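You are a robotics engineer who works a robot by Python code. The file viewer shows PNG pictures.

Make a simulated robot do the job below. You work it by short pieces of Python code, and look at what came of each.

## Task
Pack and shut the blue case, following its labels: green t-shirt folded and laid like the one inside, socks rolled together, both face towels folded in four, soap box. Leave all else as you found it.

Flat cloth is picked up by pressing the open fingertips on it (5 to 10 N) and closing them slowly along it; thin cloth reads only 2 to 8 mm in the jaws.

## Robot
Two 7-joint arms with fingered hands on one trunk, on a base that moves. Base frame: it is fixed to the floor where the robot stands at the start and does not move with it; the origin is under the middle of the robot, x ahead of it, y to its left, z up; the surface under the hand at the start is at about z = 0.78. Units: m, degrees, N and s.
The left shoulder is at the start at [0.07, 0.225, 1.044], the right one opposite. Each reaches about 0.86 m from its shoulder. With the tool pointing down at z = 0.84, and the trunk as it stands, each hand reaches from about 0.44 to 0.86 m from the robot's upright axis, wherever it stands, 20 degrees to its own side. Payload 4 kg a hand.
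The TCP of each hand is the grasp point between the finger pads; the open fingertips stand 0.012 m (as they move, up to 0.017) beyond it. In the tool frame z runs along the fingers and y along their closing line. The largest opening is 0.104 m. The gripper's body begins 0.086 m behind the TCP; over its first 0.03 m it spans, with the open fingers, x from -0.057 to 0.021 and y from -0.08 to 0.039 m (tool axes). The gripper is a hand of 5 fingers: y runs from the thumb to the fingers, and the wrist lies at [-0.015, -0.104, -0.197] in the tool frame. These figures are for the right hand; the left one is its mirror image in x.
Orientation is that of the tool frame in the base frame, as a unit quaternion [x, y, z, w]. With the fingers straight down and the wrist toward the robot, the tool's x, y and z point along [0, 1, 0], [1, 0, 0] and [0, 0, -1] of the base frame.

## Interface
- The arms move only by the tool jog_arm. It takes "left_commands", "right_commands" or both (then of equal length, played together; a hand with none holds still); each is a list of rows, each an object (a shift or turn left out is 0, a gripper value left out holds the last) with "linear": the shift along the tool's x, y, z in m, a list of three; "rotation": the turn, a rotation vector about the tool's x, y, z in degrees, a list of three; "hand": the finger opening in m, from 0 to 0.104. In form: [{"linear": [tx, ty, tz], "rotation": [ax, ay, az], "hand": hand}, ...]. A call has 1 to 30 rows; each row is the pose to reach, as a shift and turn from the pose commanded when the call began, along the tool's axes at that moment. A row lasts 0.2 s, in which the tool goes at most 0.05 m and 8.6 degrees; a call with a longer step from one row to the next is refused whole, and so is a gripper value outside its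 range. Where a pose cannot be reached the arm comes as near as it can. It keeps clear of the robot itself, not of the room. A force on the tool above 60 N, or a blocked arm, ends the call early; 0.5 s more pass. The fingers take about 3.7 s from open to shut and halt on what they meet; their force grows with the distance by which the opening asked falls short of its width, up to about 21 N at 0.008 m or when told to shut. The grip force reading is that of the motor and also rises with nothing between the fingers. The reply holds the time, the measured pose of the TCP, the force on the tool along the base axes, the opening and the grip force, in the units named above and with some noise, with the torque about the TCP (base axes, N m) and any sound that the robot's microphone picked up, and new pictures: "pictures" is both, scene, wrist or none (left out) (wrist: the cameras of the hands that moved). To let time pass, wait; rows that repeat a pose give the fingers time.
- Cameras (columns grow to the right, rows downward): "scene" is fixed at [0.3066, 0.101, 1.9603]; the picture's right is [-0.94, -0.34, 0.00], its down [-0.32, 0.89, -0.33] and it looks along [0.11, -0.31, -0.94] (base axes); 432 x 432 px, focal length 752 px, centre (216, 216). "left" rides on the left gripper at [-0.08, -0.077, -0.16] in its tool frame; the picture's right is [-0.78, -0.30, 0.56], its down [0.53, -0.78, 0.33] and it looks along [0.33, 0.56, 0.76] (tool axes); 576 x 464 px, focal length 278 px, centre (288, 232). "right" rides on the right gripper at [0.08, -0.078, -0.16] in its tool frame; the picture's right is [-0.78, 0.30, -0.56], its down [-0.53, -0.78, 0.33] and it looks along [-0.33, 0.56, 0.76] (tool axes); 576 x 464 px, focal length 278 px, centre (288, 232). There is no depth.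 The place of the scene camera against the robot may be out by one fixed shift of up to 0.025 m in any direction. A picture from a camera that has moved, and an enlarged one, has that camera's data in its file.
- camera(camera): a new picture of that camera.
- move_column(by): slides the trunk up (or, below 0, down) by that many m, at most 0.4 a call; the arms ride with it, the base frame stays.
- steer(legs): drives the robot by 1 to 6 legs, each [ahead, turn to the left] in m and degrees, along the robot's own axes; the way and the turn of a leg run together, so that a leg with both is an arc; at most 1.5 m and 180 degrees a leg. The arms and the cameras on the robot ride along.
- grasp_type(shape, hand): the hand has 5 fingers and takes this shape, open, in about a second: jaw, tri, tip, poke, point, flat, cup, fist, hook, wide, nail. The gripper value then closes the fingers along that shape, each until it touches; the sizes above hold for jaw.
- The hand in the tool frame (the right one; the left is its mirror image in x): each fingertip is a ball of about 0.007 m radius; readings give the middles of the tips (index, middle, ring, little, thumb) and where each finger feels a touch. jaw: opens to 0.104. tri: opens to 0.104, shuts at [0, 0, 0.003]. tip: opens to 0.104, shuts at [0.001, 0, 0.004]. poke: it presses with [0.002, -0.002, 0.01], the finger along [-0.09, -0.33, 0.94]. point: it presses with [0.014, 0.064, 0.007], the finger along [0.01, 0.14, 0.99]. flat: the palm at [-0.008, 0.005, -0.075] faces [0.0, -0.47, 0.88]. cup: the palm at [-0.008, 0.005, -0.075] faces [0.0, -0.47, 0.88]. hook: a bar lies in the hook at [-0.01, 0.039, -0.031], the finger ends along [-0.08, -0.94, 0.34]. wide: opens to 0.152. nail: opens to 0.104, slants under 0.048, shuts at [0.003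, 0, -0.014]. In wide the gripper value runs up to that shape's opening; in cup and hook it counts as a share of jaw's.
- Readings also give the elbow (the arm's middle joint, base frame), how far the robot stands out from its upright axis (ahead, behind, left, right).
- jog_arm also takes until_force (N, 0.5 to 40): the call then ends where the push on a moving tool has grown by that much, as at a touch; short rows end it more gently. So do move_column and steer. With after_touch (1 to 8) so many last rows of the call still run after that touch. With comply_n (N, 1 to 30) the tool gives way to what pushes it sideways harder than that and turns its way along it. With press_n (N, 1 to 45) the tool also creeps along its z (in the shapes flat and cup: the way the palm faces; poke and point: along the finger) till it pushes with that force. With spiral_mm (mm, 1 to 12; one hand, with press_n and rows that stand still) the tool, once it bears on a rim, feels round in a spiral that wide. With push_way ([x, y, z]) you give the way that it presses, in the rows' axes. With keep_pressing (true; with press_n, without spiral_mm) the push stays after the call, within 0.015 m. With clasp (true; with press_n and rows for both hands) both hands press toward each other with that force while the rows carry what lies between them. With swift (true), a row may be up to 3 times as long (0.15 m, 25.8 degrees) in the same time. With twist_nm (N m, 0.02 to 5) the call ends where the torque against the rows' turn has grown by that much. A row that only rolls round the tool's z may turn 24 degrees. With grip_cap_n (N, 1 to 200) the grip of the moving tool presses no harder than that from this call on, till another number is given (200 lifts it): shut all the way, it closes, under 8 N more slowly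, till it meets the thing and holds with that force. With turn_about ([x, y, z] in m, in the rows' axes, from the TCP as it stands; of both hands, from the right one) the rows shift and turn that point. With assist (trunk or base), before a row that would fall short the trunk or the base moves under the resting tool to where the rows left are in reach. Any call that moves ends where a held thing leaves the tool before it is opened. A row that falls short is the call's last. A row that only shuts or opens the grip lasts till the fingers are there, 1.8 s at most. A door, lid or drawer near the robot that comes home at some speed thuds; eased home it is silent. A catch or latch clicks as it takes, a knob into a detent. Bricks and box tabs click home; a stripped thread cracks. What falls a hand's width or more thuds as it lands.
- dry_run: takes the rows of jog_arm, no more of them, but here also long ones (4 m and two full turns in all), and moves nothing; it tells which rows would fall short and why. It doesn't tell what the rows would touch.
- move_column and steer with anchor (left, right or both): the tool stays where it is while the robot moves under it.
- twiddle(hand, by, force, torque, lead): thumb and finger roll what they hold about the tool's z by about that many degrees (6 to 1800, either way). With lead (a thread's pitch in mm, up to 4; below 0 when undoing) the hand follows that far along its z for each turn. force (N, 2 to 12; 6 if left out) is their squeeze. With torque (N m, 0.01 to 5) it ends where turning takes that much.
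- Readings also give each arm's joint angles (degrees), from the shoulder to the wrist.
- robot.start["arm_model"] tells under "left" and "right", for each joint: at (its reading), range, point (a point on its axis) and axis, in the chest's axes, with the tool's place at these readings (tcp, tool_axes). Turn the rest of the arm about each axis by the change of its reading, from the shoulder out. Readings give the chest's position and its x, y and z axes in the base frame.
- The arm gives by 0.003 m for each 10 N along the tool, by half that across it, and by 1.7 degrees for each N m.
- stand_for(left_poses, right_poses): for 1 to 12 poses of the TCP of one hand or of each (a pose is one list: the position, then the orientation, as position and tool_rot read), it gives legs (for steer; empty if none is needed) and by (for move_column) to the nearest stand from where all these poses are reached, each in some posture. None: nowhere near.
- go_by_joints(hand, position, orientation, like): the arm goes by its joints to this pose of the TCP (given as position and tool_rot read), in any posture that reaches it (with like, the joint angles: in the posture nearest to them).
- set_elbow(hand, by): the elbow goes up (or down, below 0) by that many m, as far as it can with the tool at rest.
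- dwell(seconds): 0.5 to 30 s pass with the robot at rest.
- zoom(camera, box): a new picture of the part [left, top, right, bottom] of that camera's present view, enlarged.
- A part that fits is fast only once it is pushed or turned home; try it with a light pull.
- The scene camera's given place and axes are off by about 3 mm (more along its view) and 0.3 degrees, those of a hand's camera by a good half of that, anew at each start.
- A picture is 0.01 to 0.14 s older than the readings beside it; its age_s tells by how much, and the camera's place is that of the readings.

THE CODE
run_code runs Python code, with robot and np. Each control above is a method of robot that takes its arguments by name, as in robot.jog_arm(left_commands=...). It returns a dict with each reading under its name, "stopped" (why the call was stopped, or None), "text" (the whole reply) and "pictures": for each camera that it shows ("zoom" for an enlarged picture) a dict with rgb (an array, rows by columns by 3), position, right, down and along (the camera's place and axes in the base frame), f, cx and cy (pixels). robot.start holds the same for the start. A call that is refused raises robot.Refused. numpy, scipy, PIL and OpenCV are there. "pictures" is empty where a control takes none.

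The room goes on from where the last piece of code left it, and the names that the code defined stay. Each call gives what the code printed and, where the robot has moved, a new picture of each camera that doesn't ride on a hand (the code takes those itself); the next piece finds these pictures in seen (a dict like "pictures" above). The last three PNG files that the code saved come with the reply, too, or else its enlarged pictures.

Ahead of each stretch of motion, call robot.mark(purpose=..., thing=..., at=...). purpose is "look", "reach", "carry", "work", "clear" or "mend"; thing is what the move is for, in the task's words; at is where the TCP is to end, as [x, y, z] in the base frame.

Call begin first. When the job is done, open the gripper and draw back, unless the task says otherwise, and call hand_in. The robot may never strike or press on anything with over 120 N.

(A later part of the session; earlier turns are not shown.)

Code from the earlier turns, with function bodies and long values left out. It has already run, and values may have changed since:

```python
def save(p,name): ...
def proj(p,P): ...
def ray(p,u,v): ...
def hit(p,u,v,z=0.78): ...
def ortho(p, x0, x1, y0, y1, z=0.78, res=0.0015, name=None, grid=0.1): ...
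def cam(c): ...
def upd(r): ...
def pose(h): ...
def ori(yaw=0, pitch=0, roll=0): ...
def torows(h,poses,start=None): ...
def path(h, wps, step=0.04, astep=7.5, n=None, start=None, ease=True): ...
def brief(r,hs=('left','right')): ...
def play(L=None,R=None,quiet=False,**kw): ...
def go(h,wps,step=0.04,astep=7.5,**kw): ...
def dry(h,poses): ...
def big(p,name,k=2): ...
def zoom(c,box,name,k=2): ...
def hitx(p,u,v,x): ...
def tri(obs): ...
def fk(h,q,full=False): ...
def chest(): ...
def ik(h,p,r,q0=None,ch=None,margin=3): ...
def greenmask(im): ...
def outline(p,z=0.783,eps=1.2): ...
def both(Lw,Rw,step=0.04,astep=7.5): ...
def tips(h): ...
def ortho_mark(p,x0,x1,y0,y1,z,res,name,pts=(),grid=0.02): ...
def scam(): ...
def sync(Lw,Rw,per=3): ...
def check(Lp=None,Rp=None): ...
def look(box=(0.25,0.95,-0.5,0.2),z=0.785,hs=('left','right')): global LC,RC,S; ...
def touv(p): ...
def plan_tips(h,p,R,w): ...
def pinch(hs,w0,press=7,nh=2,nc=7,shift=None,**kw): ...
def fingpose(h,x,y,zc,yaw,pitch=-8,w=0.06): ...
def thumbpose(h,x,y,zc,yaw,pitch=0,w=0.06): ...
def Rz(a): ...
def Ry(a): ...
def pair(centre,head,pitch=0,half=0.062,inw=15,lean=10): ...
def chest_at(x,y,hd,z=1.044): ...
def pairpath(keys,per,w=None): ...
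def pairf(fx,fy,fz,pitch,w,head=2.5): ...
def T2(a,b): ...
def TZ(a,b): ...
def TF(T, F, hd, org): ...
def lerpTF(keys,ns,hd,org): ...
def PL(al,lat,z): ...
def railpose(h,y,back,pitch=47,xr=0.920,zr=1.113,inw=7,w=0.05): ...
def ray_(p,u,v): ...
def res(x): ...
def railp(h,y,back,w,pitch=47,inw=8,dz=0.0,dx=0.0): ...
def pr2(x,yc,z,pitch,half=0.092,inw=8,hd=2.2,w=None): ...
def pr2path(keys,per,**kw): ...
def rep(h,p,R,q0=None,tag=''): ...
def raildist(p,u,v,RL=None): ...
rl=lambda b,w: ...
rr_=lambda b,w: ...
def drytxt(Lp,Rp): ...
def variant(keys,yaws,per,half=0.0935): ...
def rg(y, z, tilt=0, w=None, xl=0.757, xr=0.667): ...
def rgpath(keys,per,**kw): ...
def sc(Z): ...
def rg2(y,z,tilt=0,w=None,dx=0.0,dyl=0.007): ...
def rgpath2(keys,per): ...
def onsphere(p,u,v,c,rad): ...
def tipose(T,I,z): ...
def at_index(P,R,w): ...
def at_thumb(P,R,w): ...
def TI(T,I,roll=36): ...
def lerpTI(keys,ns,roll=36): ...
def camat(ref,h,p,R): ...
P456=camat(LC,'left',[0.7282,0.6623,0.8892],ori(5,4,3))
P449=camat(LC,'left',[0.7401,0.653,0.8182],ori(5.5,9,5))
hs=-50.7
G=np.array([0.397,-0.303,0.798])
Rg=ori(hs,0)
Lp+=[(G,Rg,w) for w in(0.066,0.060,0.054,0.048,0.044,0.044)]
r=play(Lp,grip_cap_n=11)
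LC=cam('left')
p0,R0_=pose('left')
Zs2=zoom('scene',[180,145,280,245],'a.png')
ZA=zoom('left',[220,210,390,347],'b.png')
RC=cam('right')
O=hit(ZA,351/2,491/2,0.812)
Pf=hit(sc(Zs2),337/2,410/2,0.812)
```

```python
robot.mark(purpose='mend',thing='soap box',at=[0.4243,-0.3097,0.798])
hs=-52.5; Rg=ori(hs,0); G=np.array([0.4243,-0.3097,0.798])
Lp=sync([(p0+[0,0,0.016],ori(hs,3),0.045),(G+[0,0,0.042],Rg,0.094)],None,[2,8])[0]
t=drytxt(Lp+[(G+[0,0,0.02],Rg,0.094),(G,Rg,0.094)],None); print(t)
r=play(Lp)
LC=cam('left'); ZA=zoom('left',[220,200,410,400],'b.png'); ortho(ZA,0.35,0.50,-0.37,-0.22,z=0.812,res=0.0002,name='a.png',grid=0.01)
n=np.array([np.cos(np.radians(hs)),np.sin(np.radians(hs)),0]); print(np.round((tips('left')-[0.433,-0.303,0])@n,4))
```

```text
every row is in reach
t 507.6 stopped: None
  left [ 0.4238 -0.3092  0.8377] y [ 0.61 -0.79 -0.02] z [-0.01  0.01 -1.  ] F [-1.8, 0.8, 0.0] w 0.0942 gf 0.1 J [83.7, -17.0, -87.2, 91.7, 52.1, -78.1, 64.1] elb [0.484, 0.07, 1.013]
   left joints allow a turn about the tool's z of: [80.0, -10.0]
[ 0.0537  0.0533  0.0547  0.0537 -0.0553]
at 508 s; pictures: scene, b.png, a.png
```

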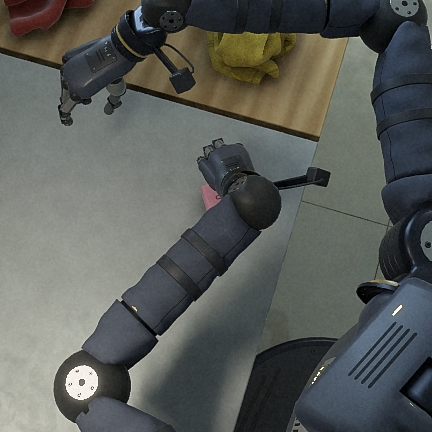

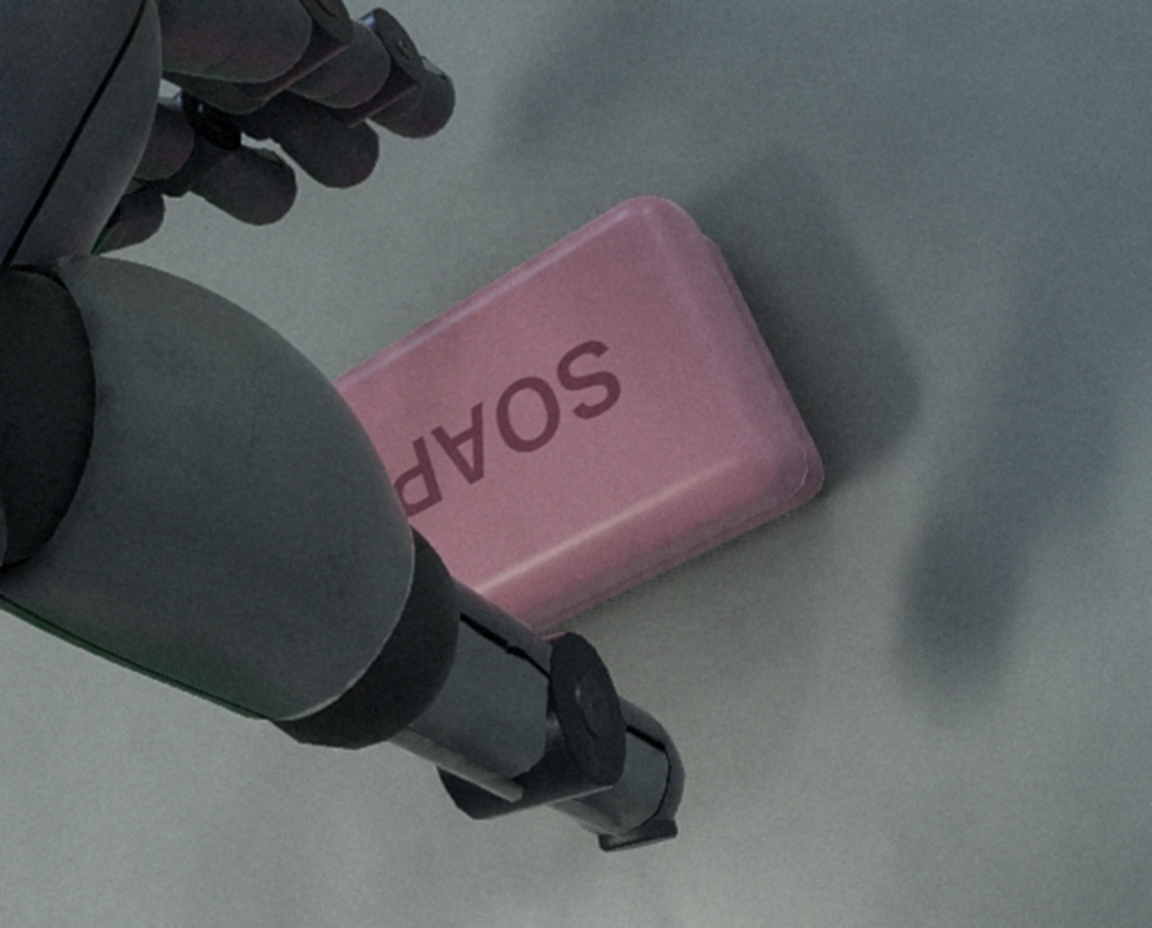

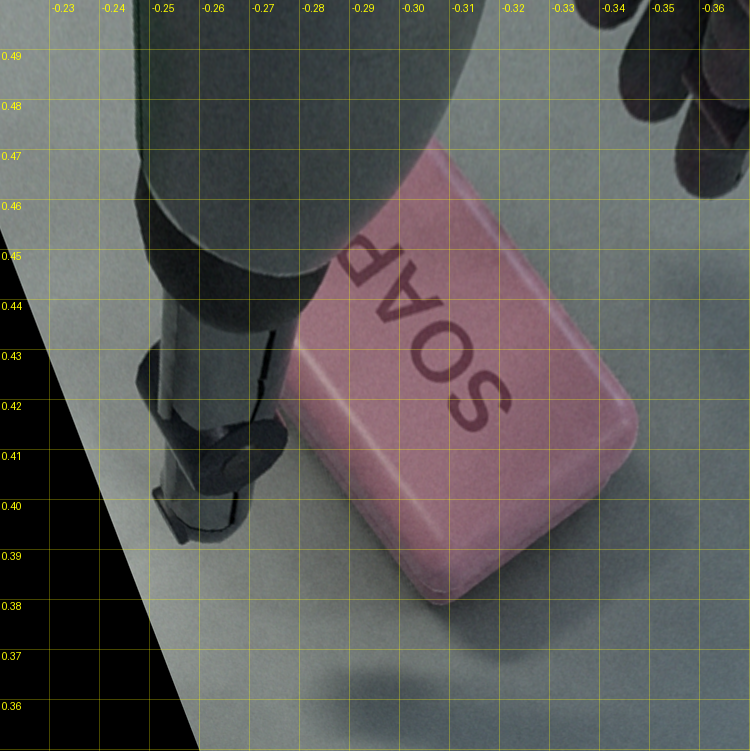

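```python
Lp=sync([(G,Rg,0.094)],None,[4])[0]
r=play(Lp,until_force=8)
if not r['stopped'] and abs(pose('left')[0][2]-G[2])<0.003:
    Lp=[(G,Rg,w) for w in(0.088,0.082,0.076,0.070,0.064,0.058,0.053,0.049,0.046,0.046)]
    r=play(Lp,grip_cap_n=11)
LC=cam('left'); big(LC,'a.png'); print(np.round(tips('left'),4))
```

```text
t 509.7 stopped: None
  left [ 0.4246 -0.3098  0.7978] y [ 0.61 -0.79  0.  ] z [ 0.  0. -1.] F [-1.2, -0.7, -0.5] w 0.0942 gf 0.1 J [80.5, -16.5, -92.3, 91.7, 47.2, -74.3, 66.6] elb [0.483, 0.072, 0.994]
   left joints allow a turn about the tool's z of: [80.0, -10.0]
t 513.2 stopped: None
  left [ 0.4245 -0.31    0.7972] y [ 0.61 -0.79 -0.  ] z [-0.01 -0.   -1.  ] F [-1.2, -0.9, -0.3] w 0.0508 gf 10.8 J [80.3, -16.4, -92.1, 91.6, 47.4, -74.1, 66.5] elb [0.483, 0.073, 0.993]
   left joints allow a turn about the tool's z of: [80.0, -10.0] | left_touch: [[-0.0058, 0.0294, 0.004], [0.0114, 0.0292, 0.0033], [0.028, 0.0287, 0.0001], [0.0428, 0.0283, -0.0114], [-0.0019, -0.0258, 0.0026]]
[[ 0.4402 -0.3408  0.794 ]
 [ 0.4543 -0.3301  0.7926]
 [ 0.4675 -0.3201  0.7971]
 [ 0.4788 -0.3108  0.8096]
 [ 0.4036 -0.2848  0.794 ]]
at 513 s; pictures: scene, a.png
```

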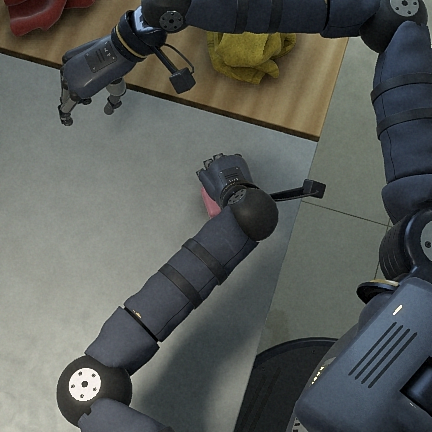

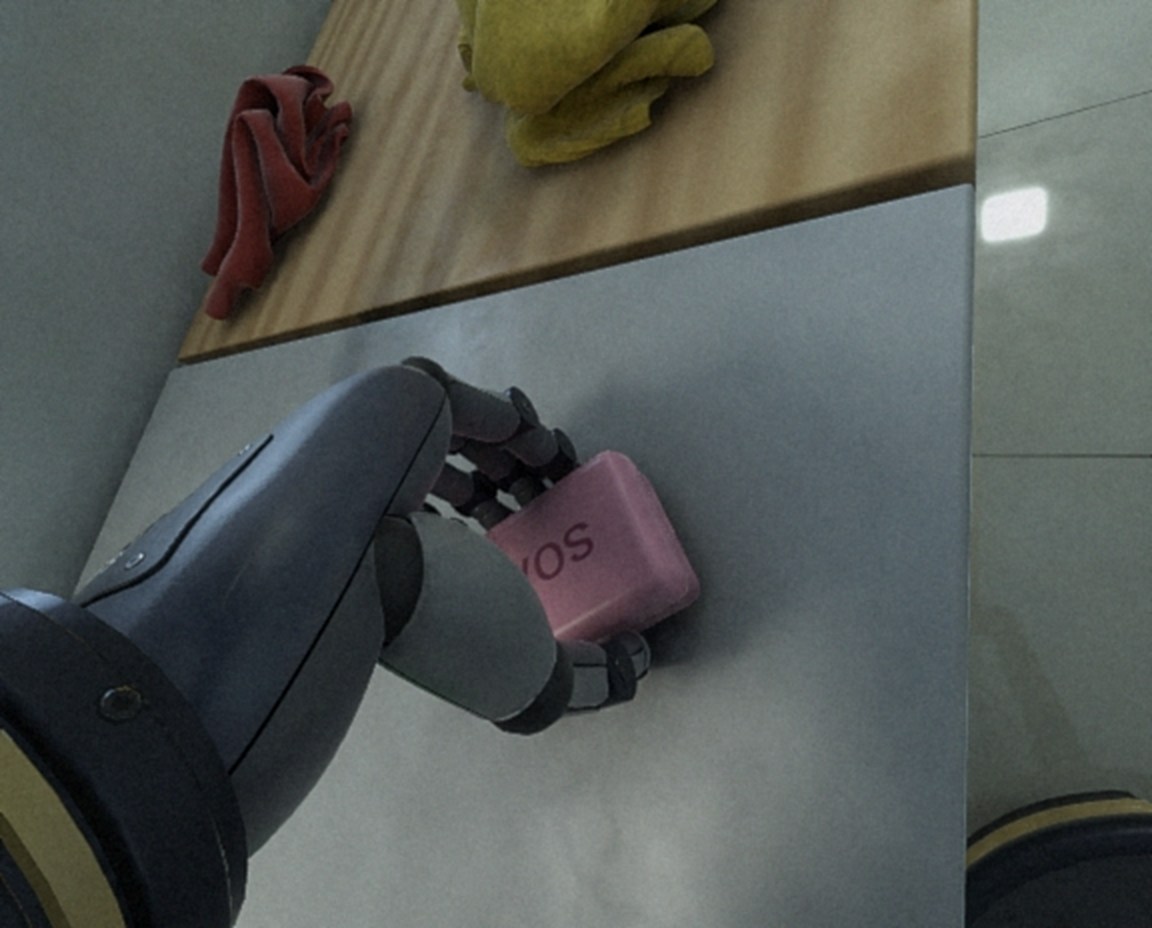

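```python
robot.mark(purpose='carry',thing='soap box',at=[0.591,0.681,0.803])
LCg=LC
Lp=path('left',[((0.43,-0.295,0.85),ori(-51,0)),((0.52,-0.05,0.925),ori(-35,0)),((0.60,0.32,0.945),ori(-14,0)),((0.594,0.62,0.93),ori(0,0)),((0.591,0.680,0.895),ori(2.3,0))],step=0.046)
print(len(Lp))
if check(Lp):
    r=play(Lp)
    LC=cam('left'); big(LC,'a.png'); ortho(LC,0.50,0.70,0.58,0.78,z=0.834,res=0.00025,name='b.png',grid=0.02); print(np.round(tips('left'),4))
```

```text
28
t 519.3 stopped: None
  left [0.5919 0.6802 0.8975] y [1.   0.04 0.  ] z [ 0.  0. -1.] F [-2.5, -0.9, -1.6] w 0.0499 gf 11.1 J [80.5, 95.7, -72.5, 65.6, 101.9, -63.2, -24.1] elb [0.213, 0.547, 1.054]
   left joints allow a turn about the tool's z of: [40.0, -150.0] | left_touch: [[-0.0059, 0.0292, 0.0041], [0.0097, 0.0286, 0.004], [0.028, 0.0281, 0.0002], [0.0421, 0.028, -0.0122], [-0.0006, -0.0259, 0.0031]]
[[0.6255 0.6753 0.8937]
 [0.6247 0.6921 0.8933]
 [0.6249 0.7095 0.8977]
 [0.6243 0.7236 0.9096]
 [0.5593 0.6776 0.8941]]
at 519 s; pictures: scene, a.png, b.png
```

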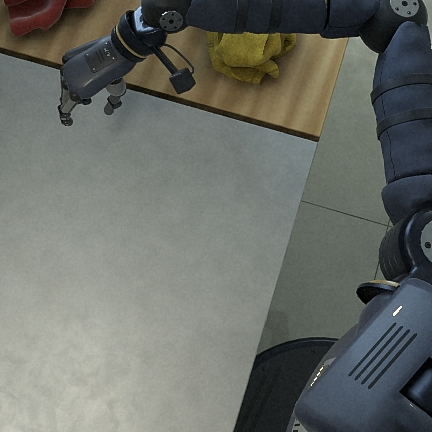

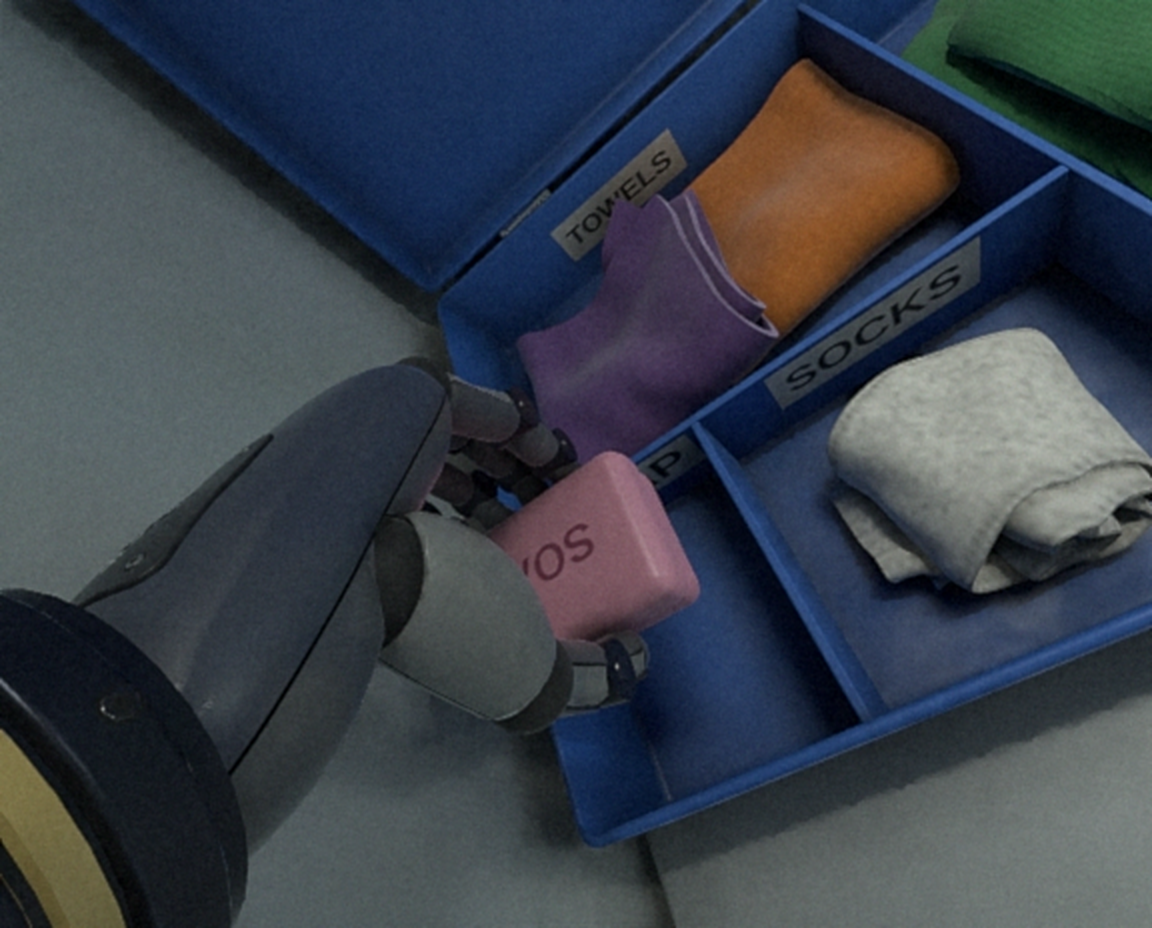

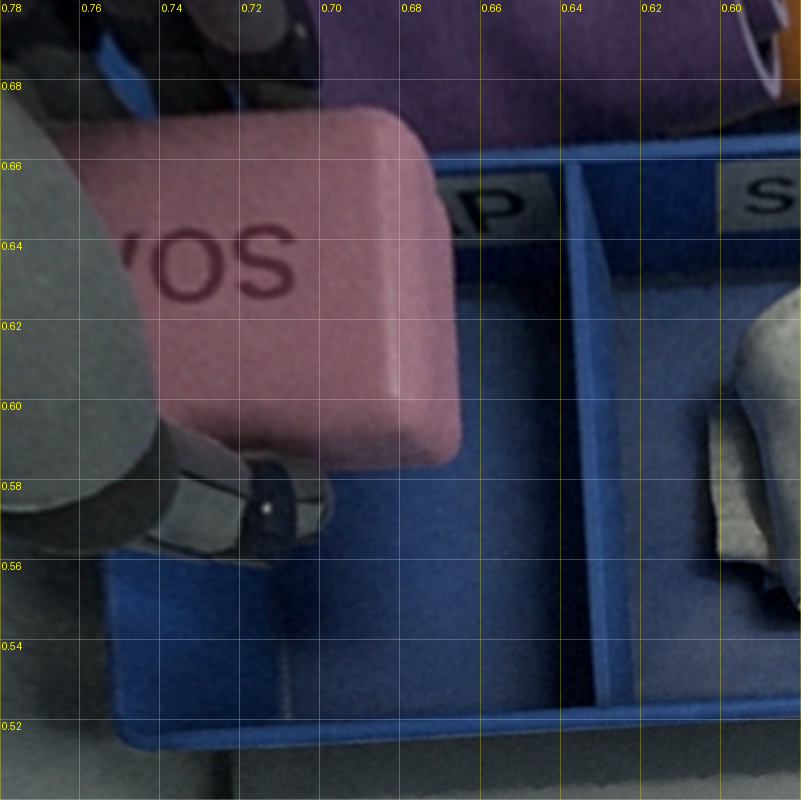

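```python
Rs=ori(2.4,0)
Lp=sync([((0.587,0.674,0.872),Rs)],None,[3])[0]
r=play(Lp)
if abs(pose('left')[0][1]-0.674)<0.002:
    Lp=sync([((0.587,0.674,0.812),Rs),((0.587,0.674,0.797),Rs)],None,[4,4])[0]
    r=play(Lp,until_force=6)
LC=cam('left'); big(LC,'a.png'); print(np.round(tips('left'),4))
```

```text
t 520.4 stopped: None
  left [0.5873 0.6741 0.8709] y [1.   0.04 0.  ] z [ 0.  0. -1.] F [-2.7, -1.2, -0.8] w 0.0499 gf 10.8 J [78.1, 97.7, -76.4, 69.0, 104.8, -57.5, -23.7] elb [0.203, 0.548, 1.056]
   left joints allow a turn about the tool's z of: [50.0, -160.0] | left_touch: [[-0.0056, 0.0297, 0.0037], [0.0104, 0.0291, 0.0047], [0.0275, 0.0276, -0.0001], [0.0421, 0.0281, -0.0118], [-0.0002, -0.0265, 0.0029]]
t 523.8 stopped: None
  left [0.5871 0.6741 0.8016] y [1.   0.04 0.  ] z [ 0.  0. -1.] F [-2.5, -0.4, 4.9] w 0.0499 gf 10.6 J [73.1, 96.5, -85.4, 67.8, 114.0, -45.7, -29.4] elb [0.209, 0.548, 1.053]
   left joints allow a turn about the tool's z of: [50.0, -160.0] | left_touch: [[-0.0061, 0.0283, 0.0045], [0.0101, 0.029, 0.0041], [0.0279, 0.0281, -0.0002], [0.0418, 0.0278, -0.0117], [-0.0011, -0.0256, 0.0031]]
[[0.6207 0.6691 0.7978]
 [0.62   0.6859 0.7974]
 [0.6202 0.7033 0.8018]
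 [0.6196 0.7174 0.8137]
 [0.5545 0.6716 0.7982]]
at 524 s; pictures: scene, a.png
```

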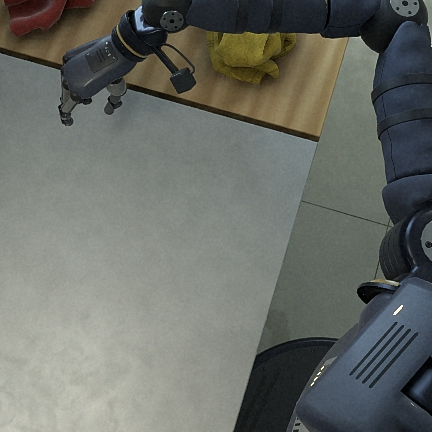

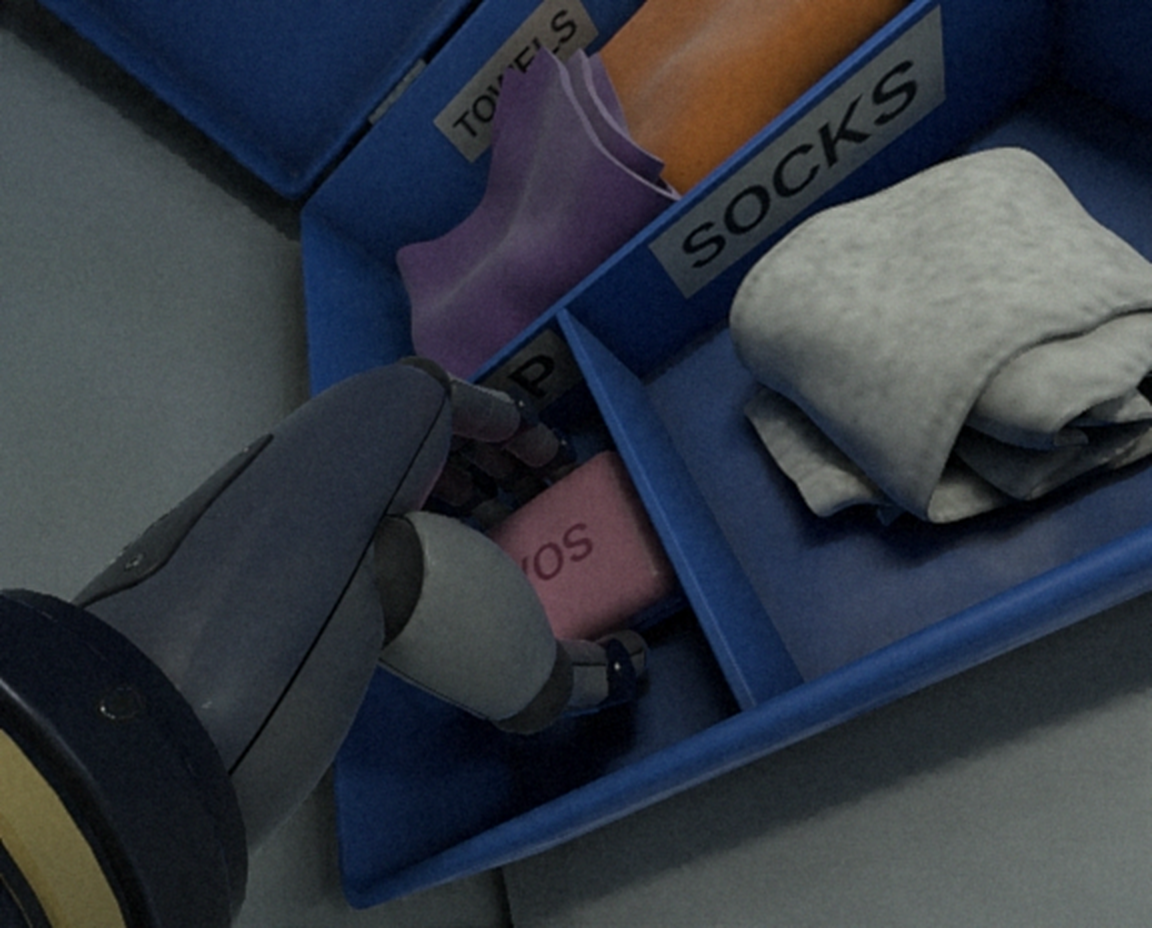

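```python
robot.mark(purpose='clear',thing='soap box',at=[0.60,0.62,0.99])
P=np.array([0.587,0.674,0.802])
Lp=[(P,Rs,w) for w in(0.055,0.061,0.066,0.066)]
r=play(Lp,quiet=True)
Lp=path('left',[((0.587,0.674,0.875),Rs,0.066),((0.595,0.645,0.95),ori(2.4,3),0.055),((0.615,0.59,1.02),ori(2.4,8),0.05)],step=0.035)
if check(Lp):
    r=play(Lp)
    LC=cam('left'); big(LC,'a.png'); ortho(LC,0.48,0.90,0.20,0.78,z=0.825,res=0.0005,name='b.png',grid=0.05)
```

```text
t 528.9 stopped: None
  left [0.6161 0.5896 1.02  ] y [0.99 0.04 0.13] z [ 0.13  0.01 -0.99] F [-1.3, 0.5, -1.9] w 0.0499 gf 0.1 J [82.2, 95.1, -54.5, 82.8, 90.1, -73.0, -4.2] elb [0.214, 0.547, 1.059]
   left joints allow a turn about the tool's z of: [70.0, -90.0]
at 529 s; pictures: scene, a.png, b.png
```

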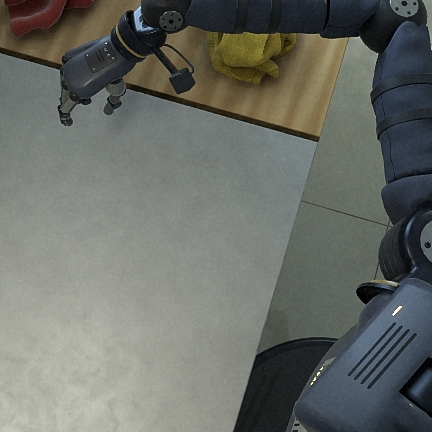

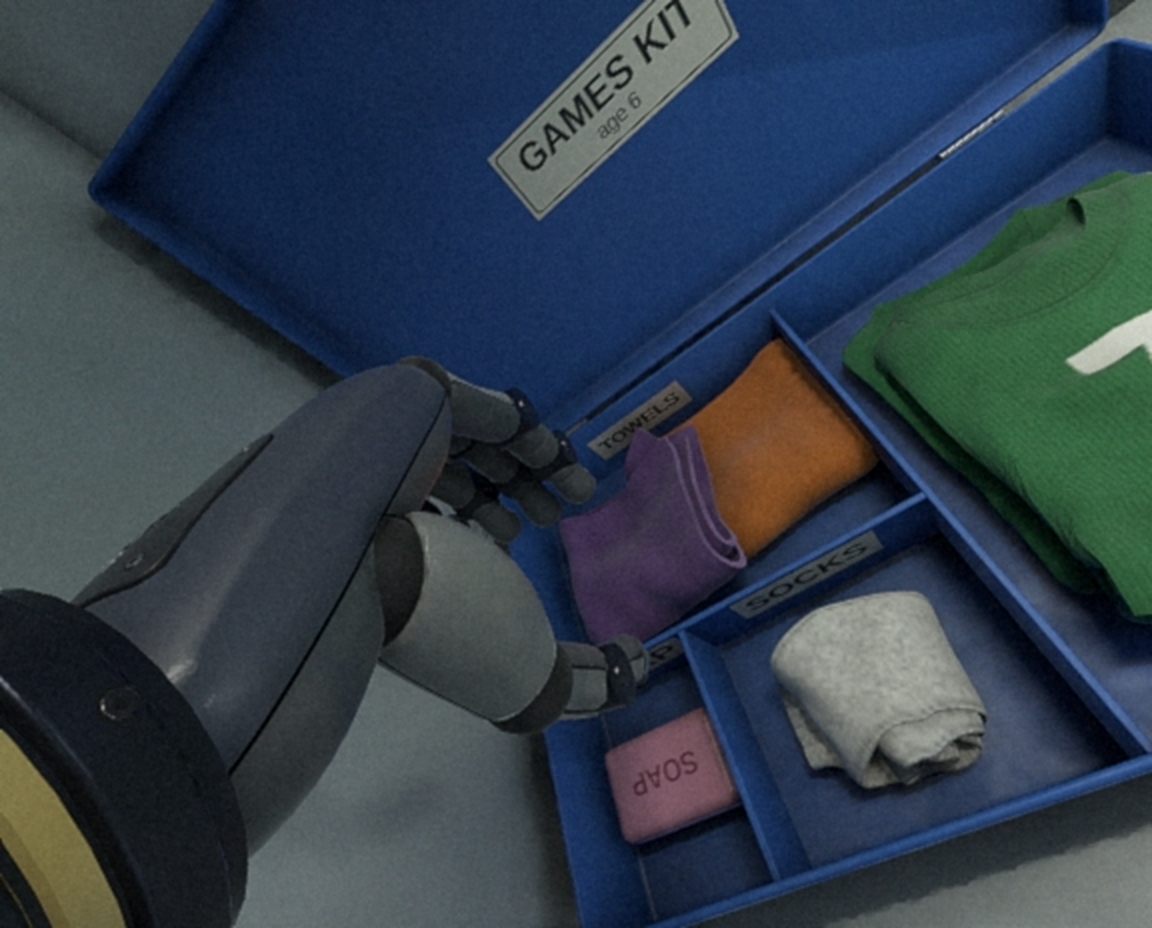

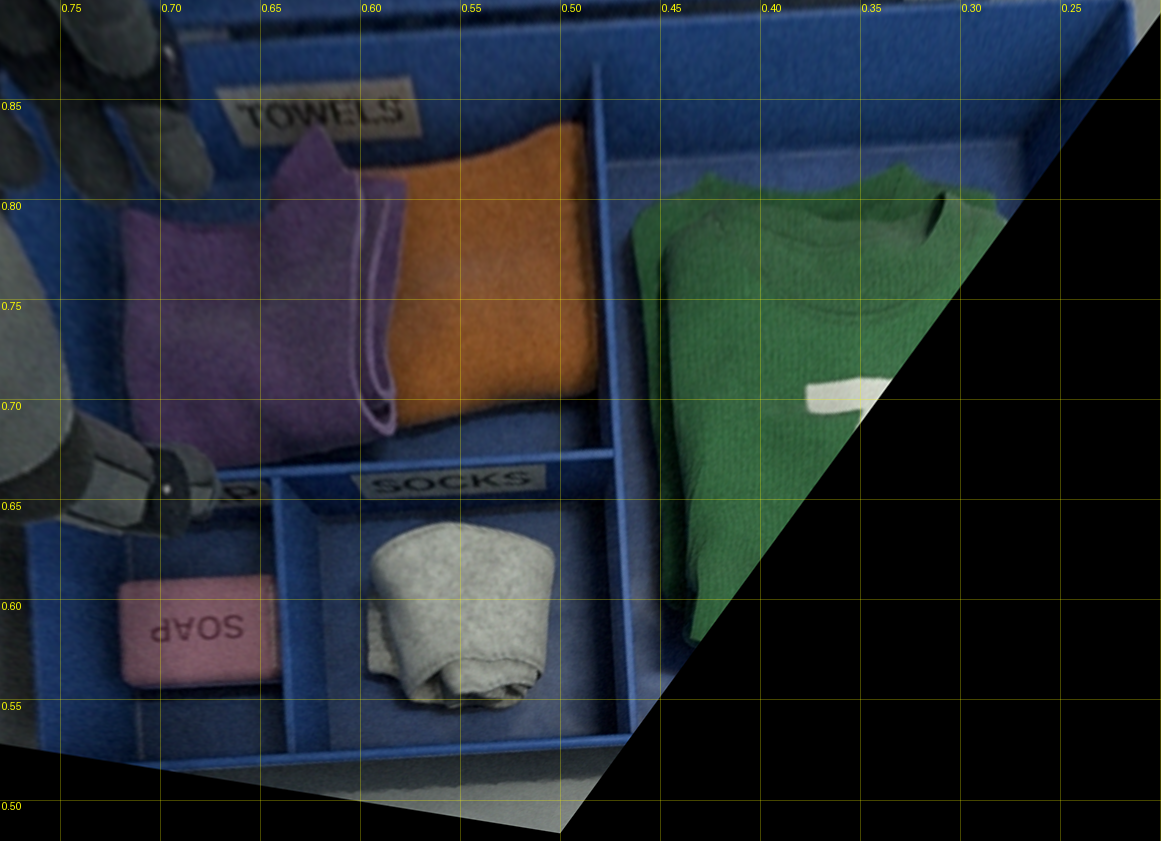

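```python
LCf=LC
P494=camat(LC,'left',[0.7358,0.5852,0.9349],ori(-3,5,0)); P519=camat(LC,'left',[0.5919,0.6802,0.8975],ori(2.3,0)); P524=camat(LC,'left',[0.5871,0.6741,0.8016],ori(2.4,0))
print('right hinge L end',tri([(LC,940/2,156/2),(P494,998/2,106/2)]))
print('left hinge R end',tri([(P519,549/2,193/2),(P524,421/2,63/2),(P449,497/2,297/2),(P456,594/2,345/2)]))
print('left hinge L end',tri([(P519,503/2,235/2),(P524,372/2,121/2),(P456,532/2,391/2)]))
print('back right corner',np.round(hit(LC,1115/2,40/2,0.855),4),'back left',np.round(hit(P519,440/2,300/2,0.855),4),np.round(hit(P524,301/2,210/2,0.855),4))
print('front left',tri([(P519,592/2,846/2),(P524,358/2,908/2)]))
H0=np.array([0.8666,0.495,0.858]); U=np.array([np.cos(np.radians(2.4)),np.sin(np.radians(2.4)),0])
q=[80,60,-50,50,80,-30,0]
for ang,pt in[(81.3,50),(100,48),(120,45),(140,45),(160,48),(178,50)]:
    P=H0+0.356*(U*np.cos(np.radians(ang))+np.array([0,0,1])*np.sin(np.radians(ang))); q=rep('left',P,ori(2.4,pt),q,f'{ang}')
```

```text
right hinge L end (array([0.86315176, 0.34703278, 0.86160574]), [0.0003, 0.0003])
left hinge R end (array([0.8570528 , 0.65194518, 0.85422365]), [0.003, 0.0021, 0.002, 0.0007])
left hinge L end (array([0.85499934, 0.69322242, 0.85391744]), [0.0028, 0.0007, 0.0022])
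back right corner [0.8669 0.2416 0.855 ] back left [0.8394 0.7512 0.855 ] [0.8411 0.7558 0.855 ]
front left (array([0.51369775, 0.73624243, 0.85139271]), [0.0004, 0.0004])
81.3 left [0.92  0.497 1.21 ] [102.  47. -53.  35.  74. -36. -16.] err 0.0 0.0 elb [0.44 0.42 1.11]
100 left [0.805 0.492 1.209] [ 95.  71. -54.  75.  66. -45.  10.] err 0.0 0.0 elb [0.35 0.51 1.07]
120 left [0.689 0.488 1.166] [ 93.  93. -58. 101.  71. -46.  22.] err 0.0 0.0 elb [0.22 0.55 1.06]
140 left [0.594 0.484 1.087] [ 95. 116. -72. 121.  71. -32.  27.] err 0.0 0.0 elb [0.09 0.53 1.04]
160 left [0.532 0.481 0.98 ] [105. 135. -98. 132.  60. -15.  24.] err 0.0 0.0 elb [0.01 0.49 0.99]
178 left [0.511 0.48  0.87 ] [ 112.  143. -122.  129.   50.   -0.   15.] err 0.0 0.0 elb [-0.02  0.45  0.94]
at 529 s; pictures: none, as the robot has not moved
```

```python
robot.mark(purpose='reach',thing='lid of the blue case',at=[0.919,0.49,1.212])
Hb=np.array([0.9215,0.490,1.210]); Rh=ori(2.4,48)
Lp=path('left',[((0.73,0.535,1.19),ori(2.4,30),0.045),(Hb-Rh.apply([0,0,0.07]),Rh,0.042)],step=0.045)
if check(Lp):
    r=play(Lp)
    LC=cam('left'); big(LC,'a.png'); ZA=zoom('left',[240,220,420,365],'b.png'); print(np.round(tips('left'),4))
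```

```text
t 531.3 stopped: None
  left [0.8704 0.4899 1.2572] y [0.67 0.03 0.74] z [ 0.74  0.03 -0.67] F [-2.2, -0.1, -0.7] w 0.0421 gf 0.1 J [102.4, 51.0, -45.0, 47.8, 61.1, -48.9, -6.3] elb [0.426, 0.441, 1.106]
   left joints allow a turn about the tool's z of: [20.0, -80.0]
[[0.8923 0.486  1.2748]
 [0.8919 0.502  1.2756]
 [0.8888 0.519  1.2776]
 [0.881  0.5322 1.2879]
 [0.8531 0.4886 1.2335]]
at 531 s; pictures: scene, a.png, b.png
```

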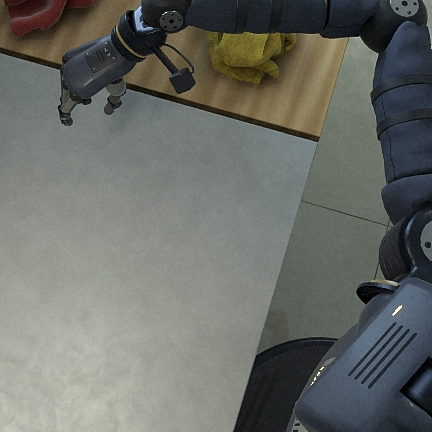

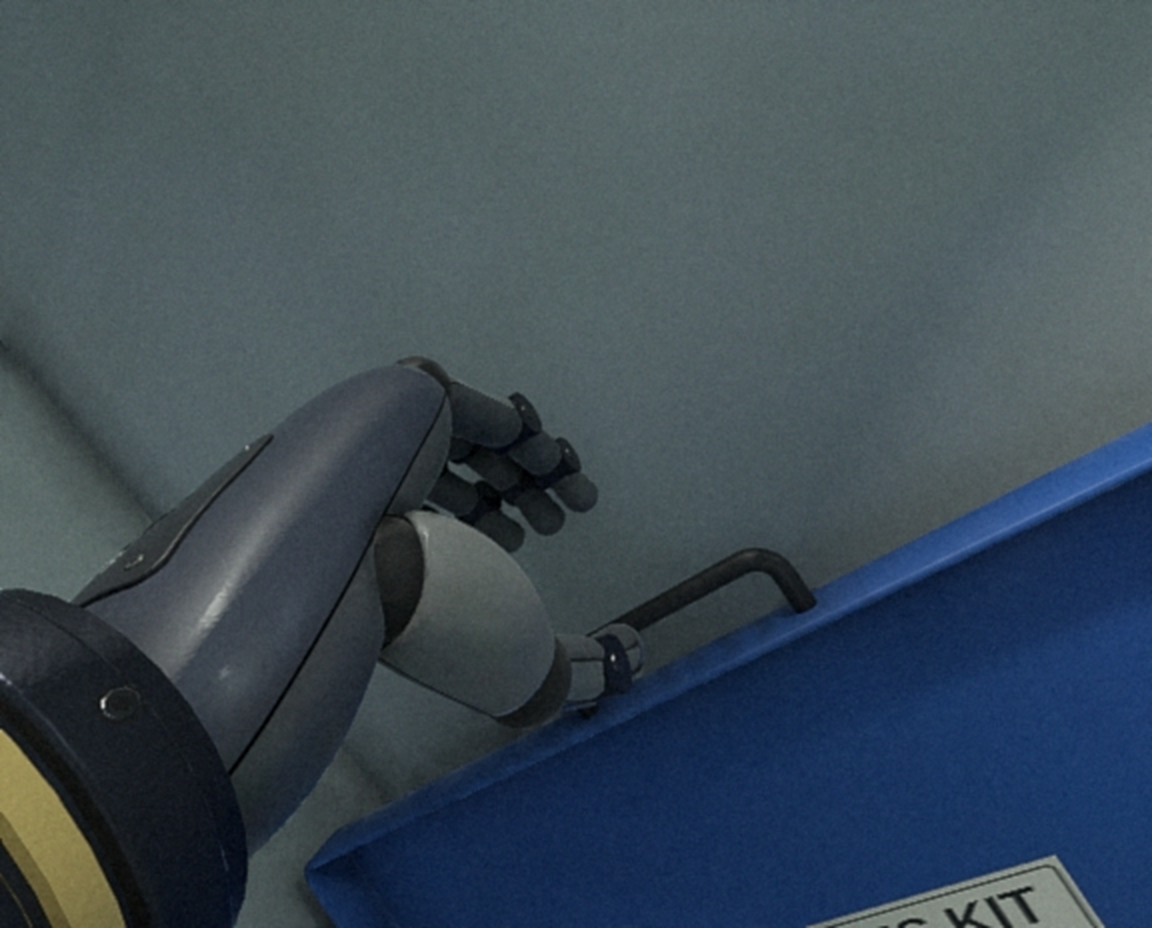

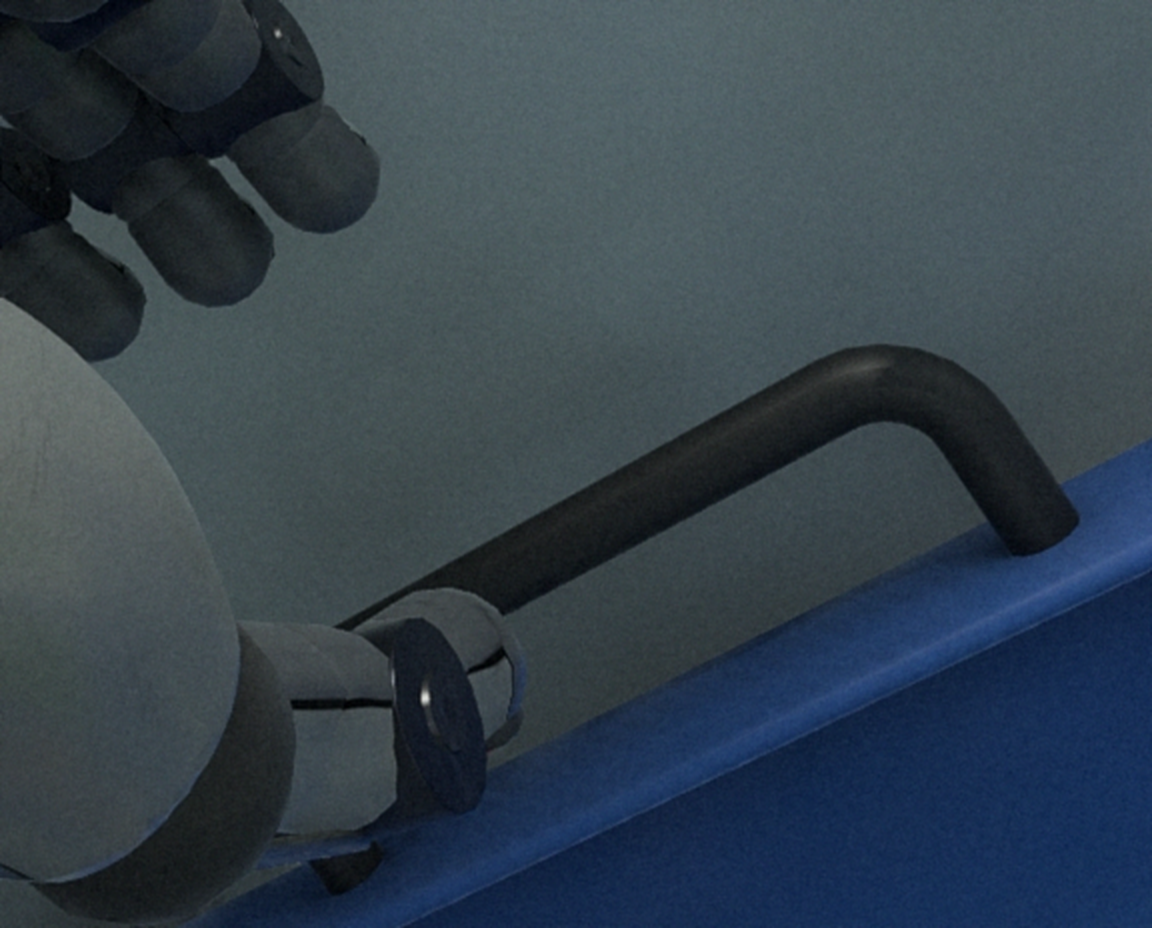

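```python
print(pose('left'))
LC2=cam('left')
big(LC2,'lc2.png')
```

```text
(array([0.8704, 0.4899, 1.2572]), Rotation.from_matrix(array([[-0.04694328,  0.66719011,  0.74340681],
                            [ 0.99889476,  0.03311625,  0.0333553 ],
                            [-0.00236452,  0.74415097, -0.66800729]])))
at 531 s; pictures: lc2.png
```

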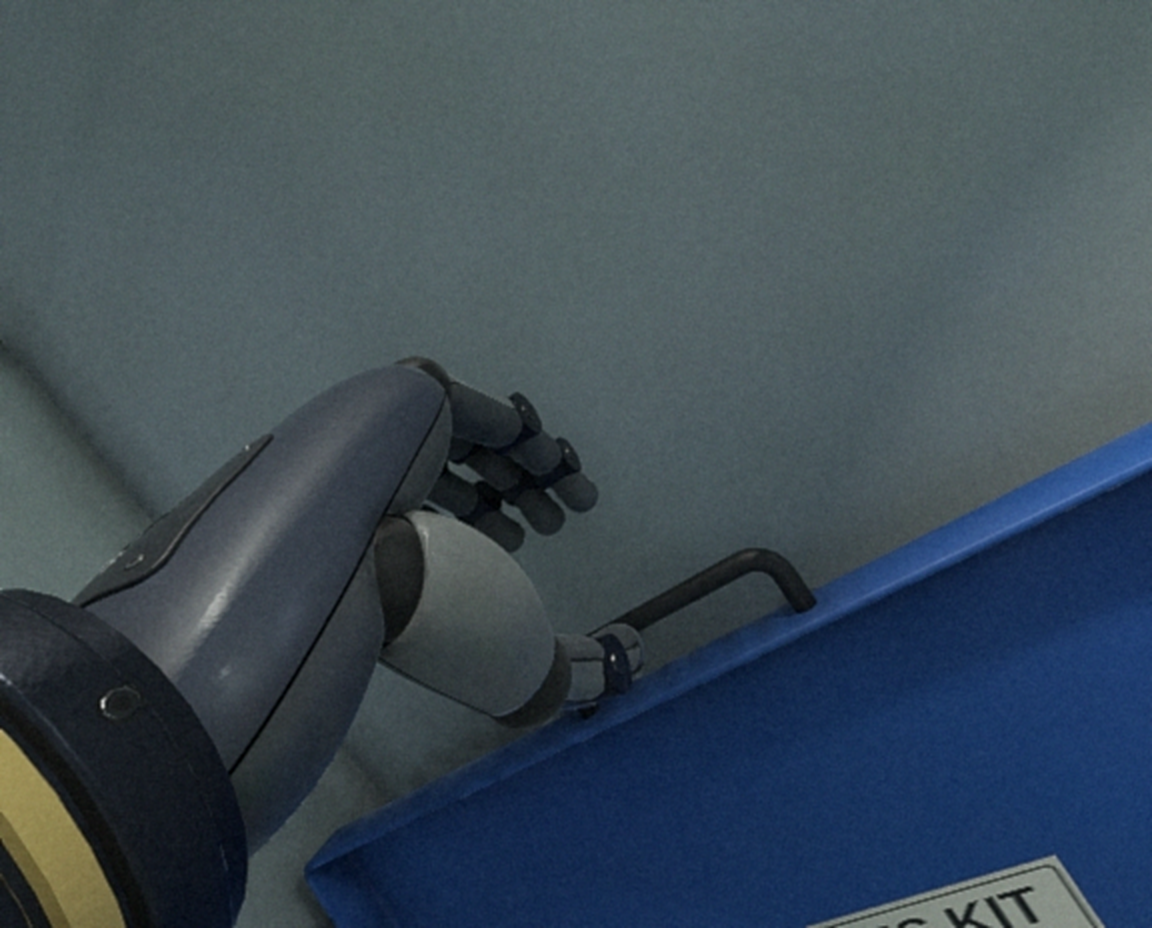

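```python
print(LC2['position'],LC2['along'])
U=np.array([np.cos(np.radians(2.4)),np.sin(np.radians(2.4)),0]); V=np.array([-U[1],U[0],0])
for d in(-0.045,0,0.045):
    print(d,proj(LC2,np.array([0.9215,0.50,1.210])+d*V)[0]*2)
# bar rays
for (u,v) in [(650,610),(700,580),(750,556),(803,603),(586,712)]:
    for x in (0.91,0.92,0.93):
        print((u,v),x,np.round(hitx(LC2,u/2,v/2,x),4))
# lid edges
for (u,v) in [(308,870),(335,830),(1150,425),(1150,470),(700,680),(700,655)]:
    for x in (0.90,0.92,0.94):
        print((u,v),x,np.round(hitx(LC2,u/2,v/2,x),4))
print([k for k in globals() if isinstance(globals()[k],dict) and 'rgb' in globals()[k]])
print(tips('left'))
Z=zoom('left',[270,240,450,385],'z.png')
```

```text
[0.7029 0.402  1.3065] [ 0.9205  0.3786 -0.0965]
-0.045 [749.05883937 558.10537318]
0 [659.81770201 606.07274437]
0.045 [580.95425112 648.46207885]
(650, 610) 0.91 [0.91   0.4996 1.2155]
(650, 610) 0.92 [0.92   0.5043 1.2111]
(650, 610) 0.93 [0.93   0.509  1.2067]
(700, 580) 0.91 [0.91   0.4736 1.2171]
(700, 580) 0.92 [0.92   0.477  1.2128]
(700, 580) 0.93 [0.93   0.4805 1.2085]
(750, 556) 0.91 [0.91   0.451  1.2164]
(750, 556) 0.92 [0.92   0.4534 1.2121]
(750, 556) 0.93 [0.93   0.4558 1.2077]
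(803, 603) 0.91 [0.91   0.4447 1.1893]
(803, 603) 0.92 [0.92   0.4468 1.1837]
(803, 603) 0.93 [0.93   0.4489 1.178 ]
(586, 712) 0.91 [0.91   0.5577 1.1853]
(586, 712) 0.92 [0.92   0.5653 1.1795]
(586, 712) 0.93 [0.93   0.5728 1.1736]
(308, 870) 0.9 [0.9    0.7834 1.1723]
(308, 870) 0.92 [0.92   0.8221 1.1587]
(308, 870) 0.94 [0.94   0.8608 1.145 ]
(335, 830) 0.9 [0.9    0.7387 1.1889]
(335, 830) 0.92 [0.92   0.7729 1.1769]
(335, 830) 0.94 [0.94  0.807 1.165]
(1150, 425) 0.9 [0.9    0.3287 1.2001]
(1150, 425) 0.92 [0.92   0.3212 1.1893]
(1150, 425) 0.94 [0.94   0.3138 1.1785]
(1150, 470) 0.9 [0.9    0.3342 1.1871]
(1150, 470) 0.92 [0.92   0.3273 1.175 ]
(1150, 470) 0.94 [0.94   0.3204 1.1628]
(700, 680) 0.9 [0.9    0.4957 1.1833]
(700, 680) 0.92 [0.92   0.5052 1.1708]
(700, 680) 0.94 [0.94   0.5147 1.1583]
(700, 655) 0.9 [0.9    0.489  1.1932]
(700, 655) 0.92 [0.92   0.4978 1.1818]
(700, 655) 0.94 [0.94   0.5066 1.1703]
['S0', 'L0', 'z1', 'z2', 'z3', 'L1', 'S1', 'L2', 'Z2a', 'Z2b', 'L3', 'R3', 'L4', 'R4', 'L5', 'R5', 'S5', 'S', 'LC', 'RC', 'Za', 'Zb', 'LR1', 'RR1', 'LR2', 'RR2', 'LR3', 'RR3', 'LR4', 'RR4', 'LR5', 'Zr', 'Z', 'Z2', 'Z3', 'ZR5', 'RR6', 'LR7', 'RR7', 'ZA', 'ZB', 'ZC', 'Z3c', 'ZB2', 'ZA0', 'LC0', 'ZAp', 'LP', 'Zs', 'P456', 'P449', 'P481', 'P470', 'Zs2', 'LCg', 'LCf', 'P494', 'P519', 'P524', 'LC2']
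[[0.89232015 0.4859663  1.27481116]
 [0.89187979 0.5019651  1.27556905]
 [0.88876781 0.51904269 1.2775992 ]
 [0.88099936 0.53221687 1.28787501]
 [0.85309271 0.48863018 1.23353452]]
at 531 s; pictures: z.png
```

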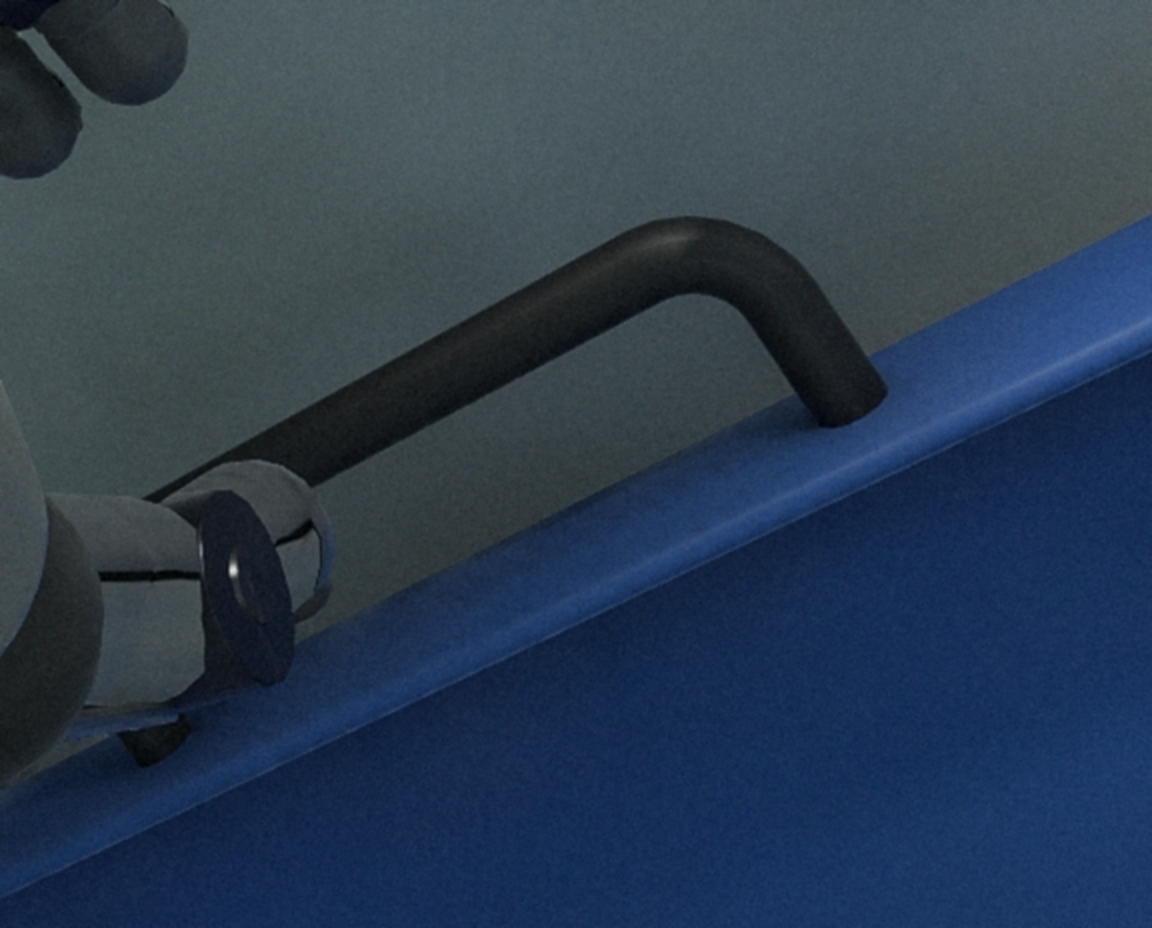

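```python
RC2=cam('right'); big(RC2,'rc2.png')
print(RC2['position'],RC2['along'])
for P in [(0.9215,0.5,1.21),(0.863,0.347,0.861),(0.53,0.3,0.855),(0.501,0.48,0.865)]:
    print(P,proj(RC2,P))
```

```text
[ 0.5222 -0.3237  1.0851] [ 0.7442  0.2718 -0.6101]
(0.9215, 0.5, 1.21) (array([ 271.13863144, -274.69306755]), np.float64(0.44483923000000003))
(0.863, 0.347, 0.861) (array([186.27550978,  -8.51285255]), np.float64(0.5726430299999999))
(0.53, 0.3, 0.855) (array([ -74.99888969, -134.92846809]), np.float64(0.31571043))
(0.501, 0.48, 0.865) (array([-129.00974901, -240.47334874]), np.float64(0.33695162999999995))
at 531 s; pictures: rc2.png
```

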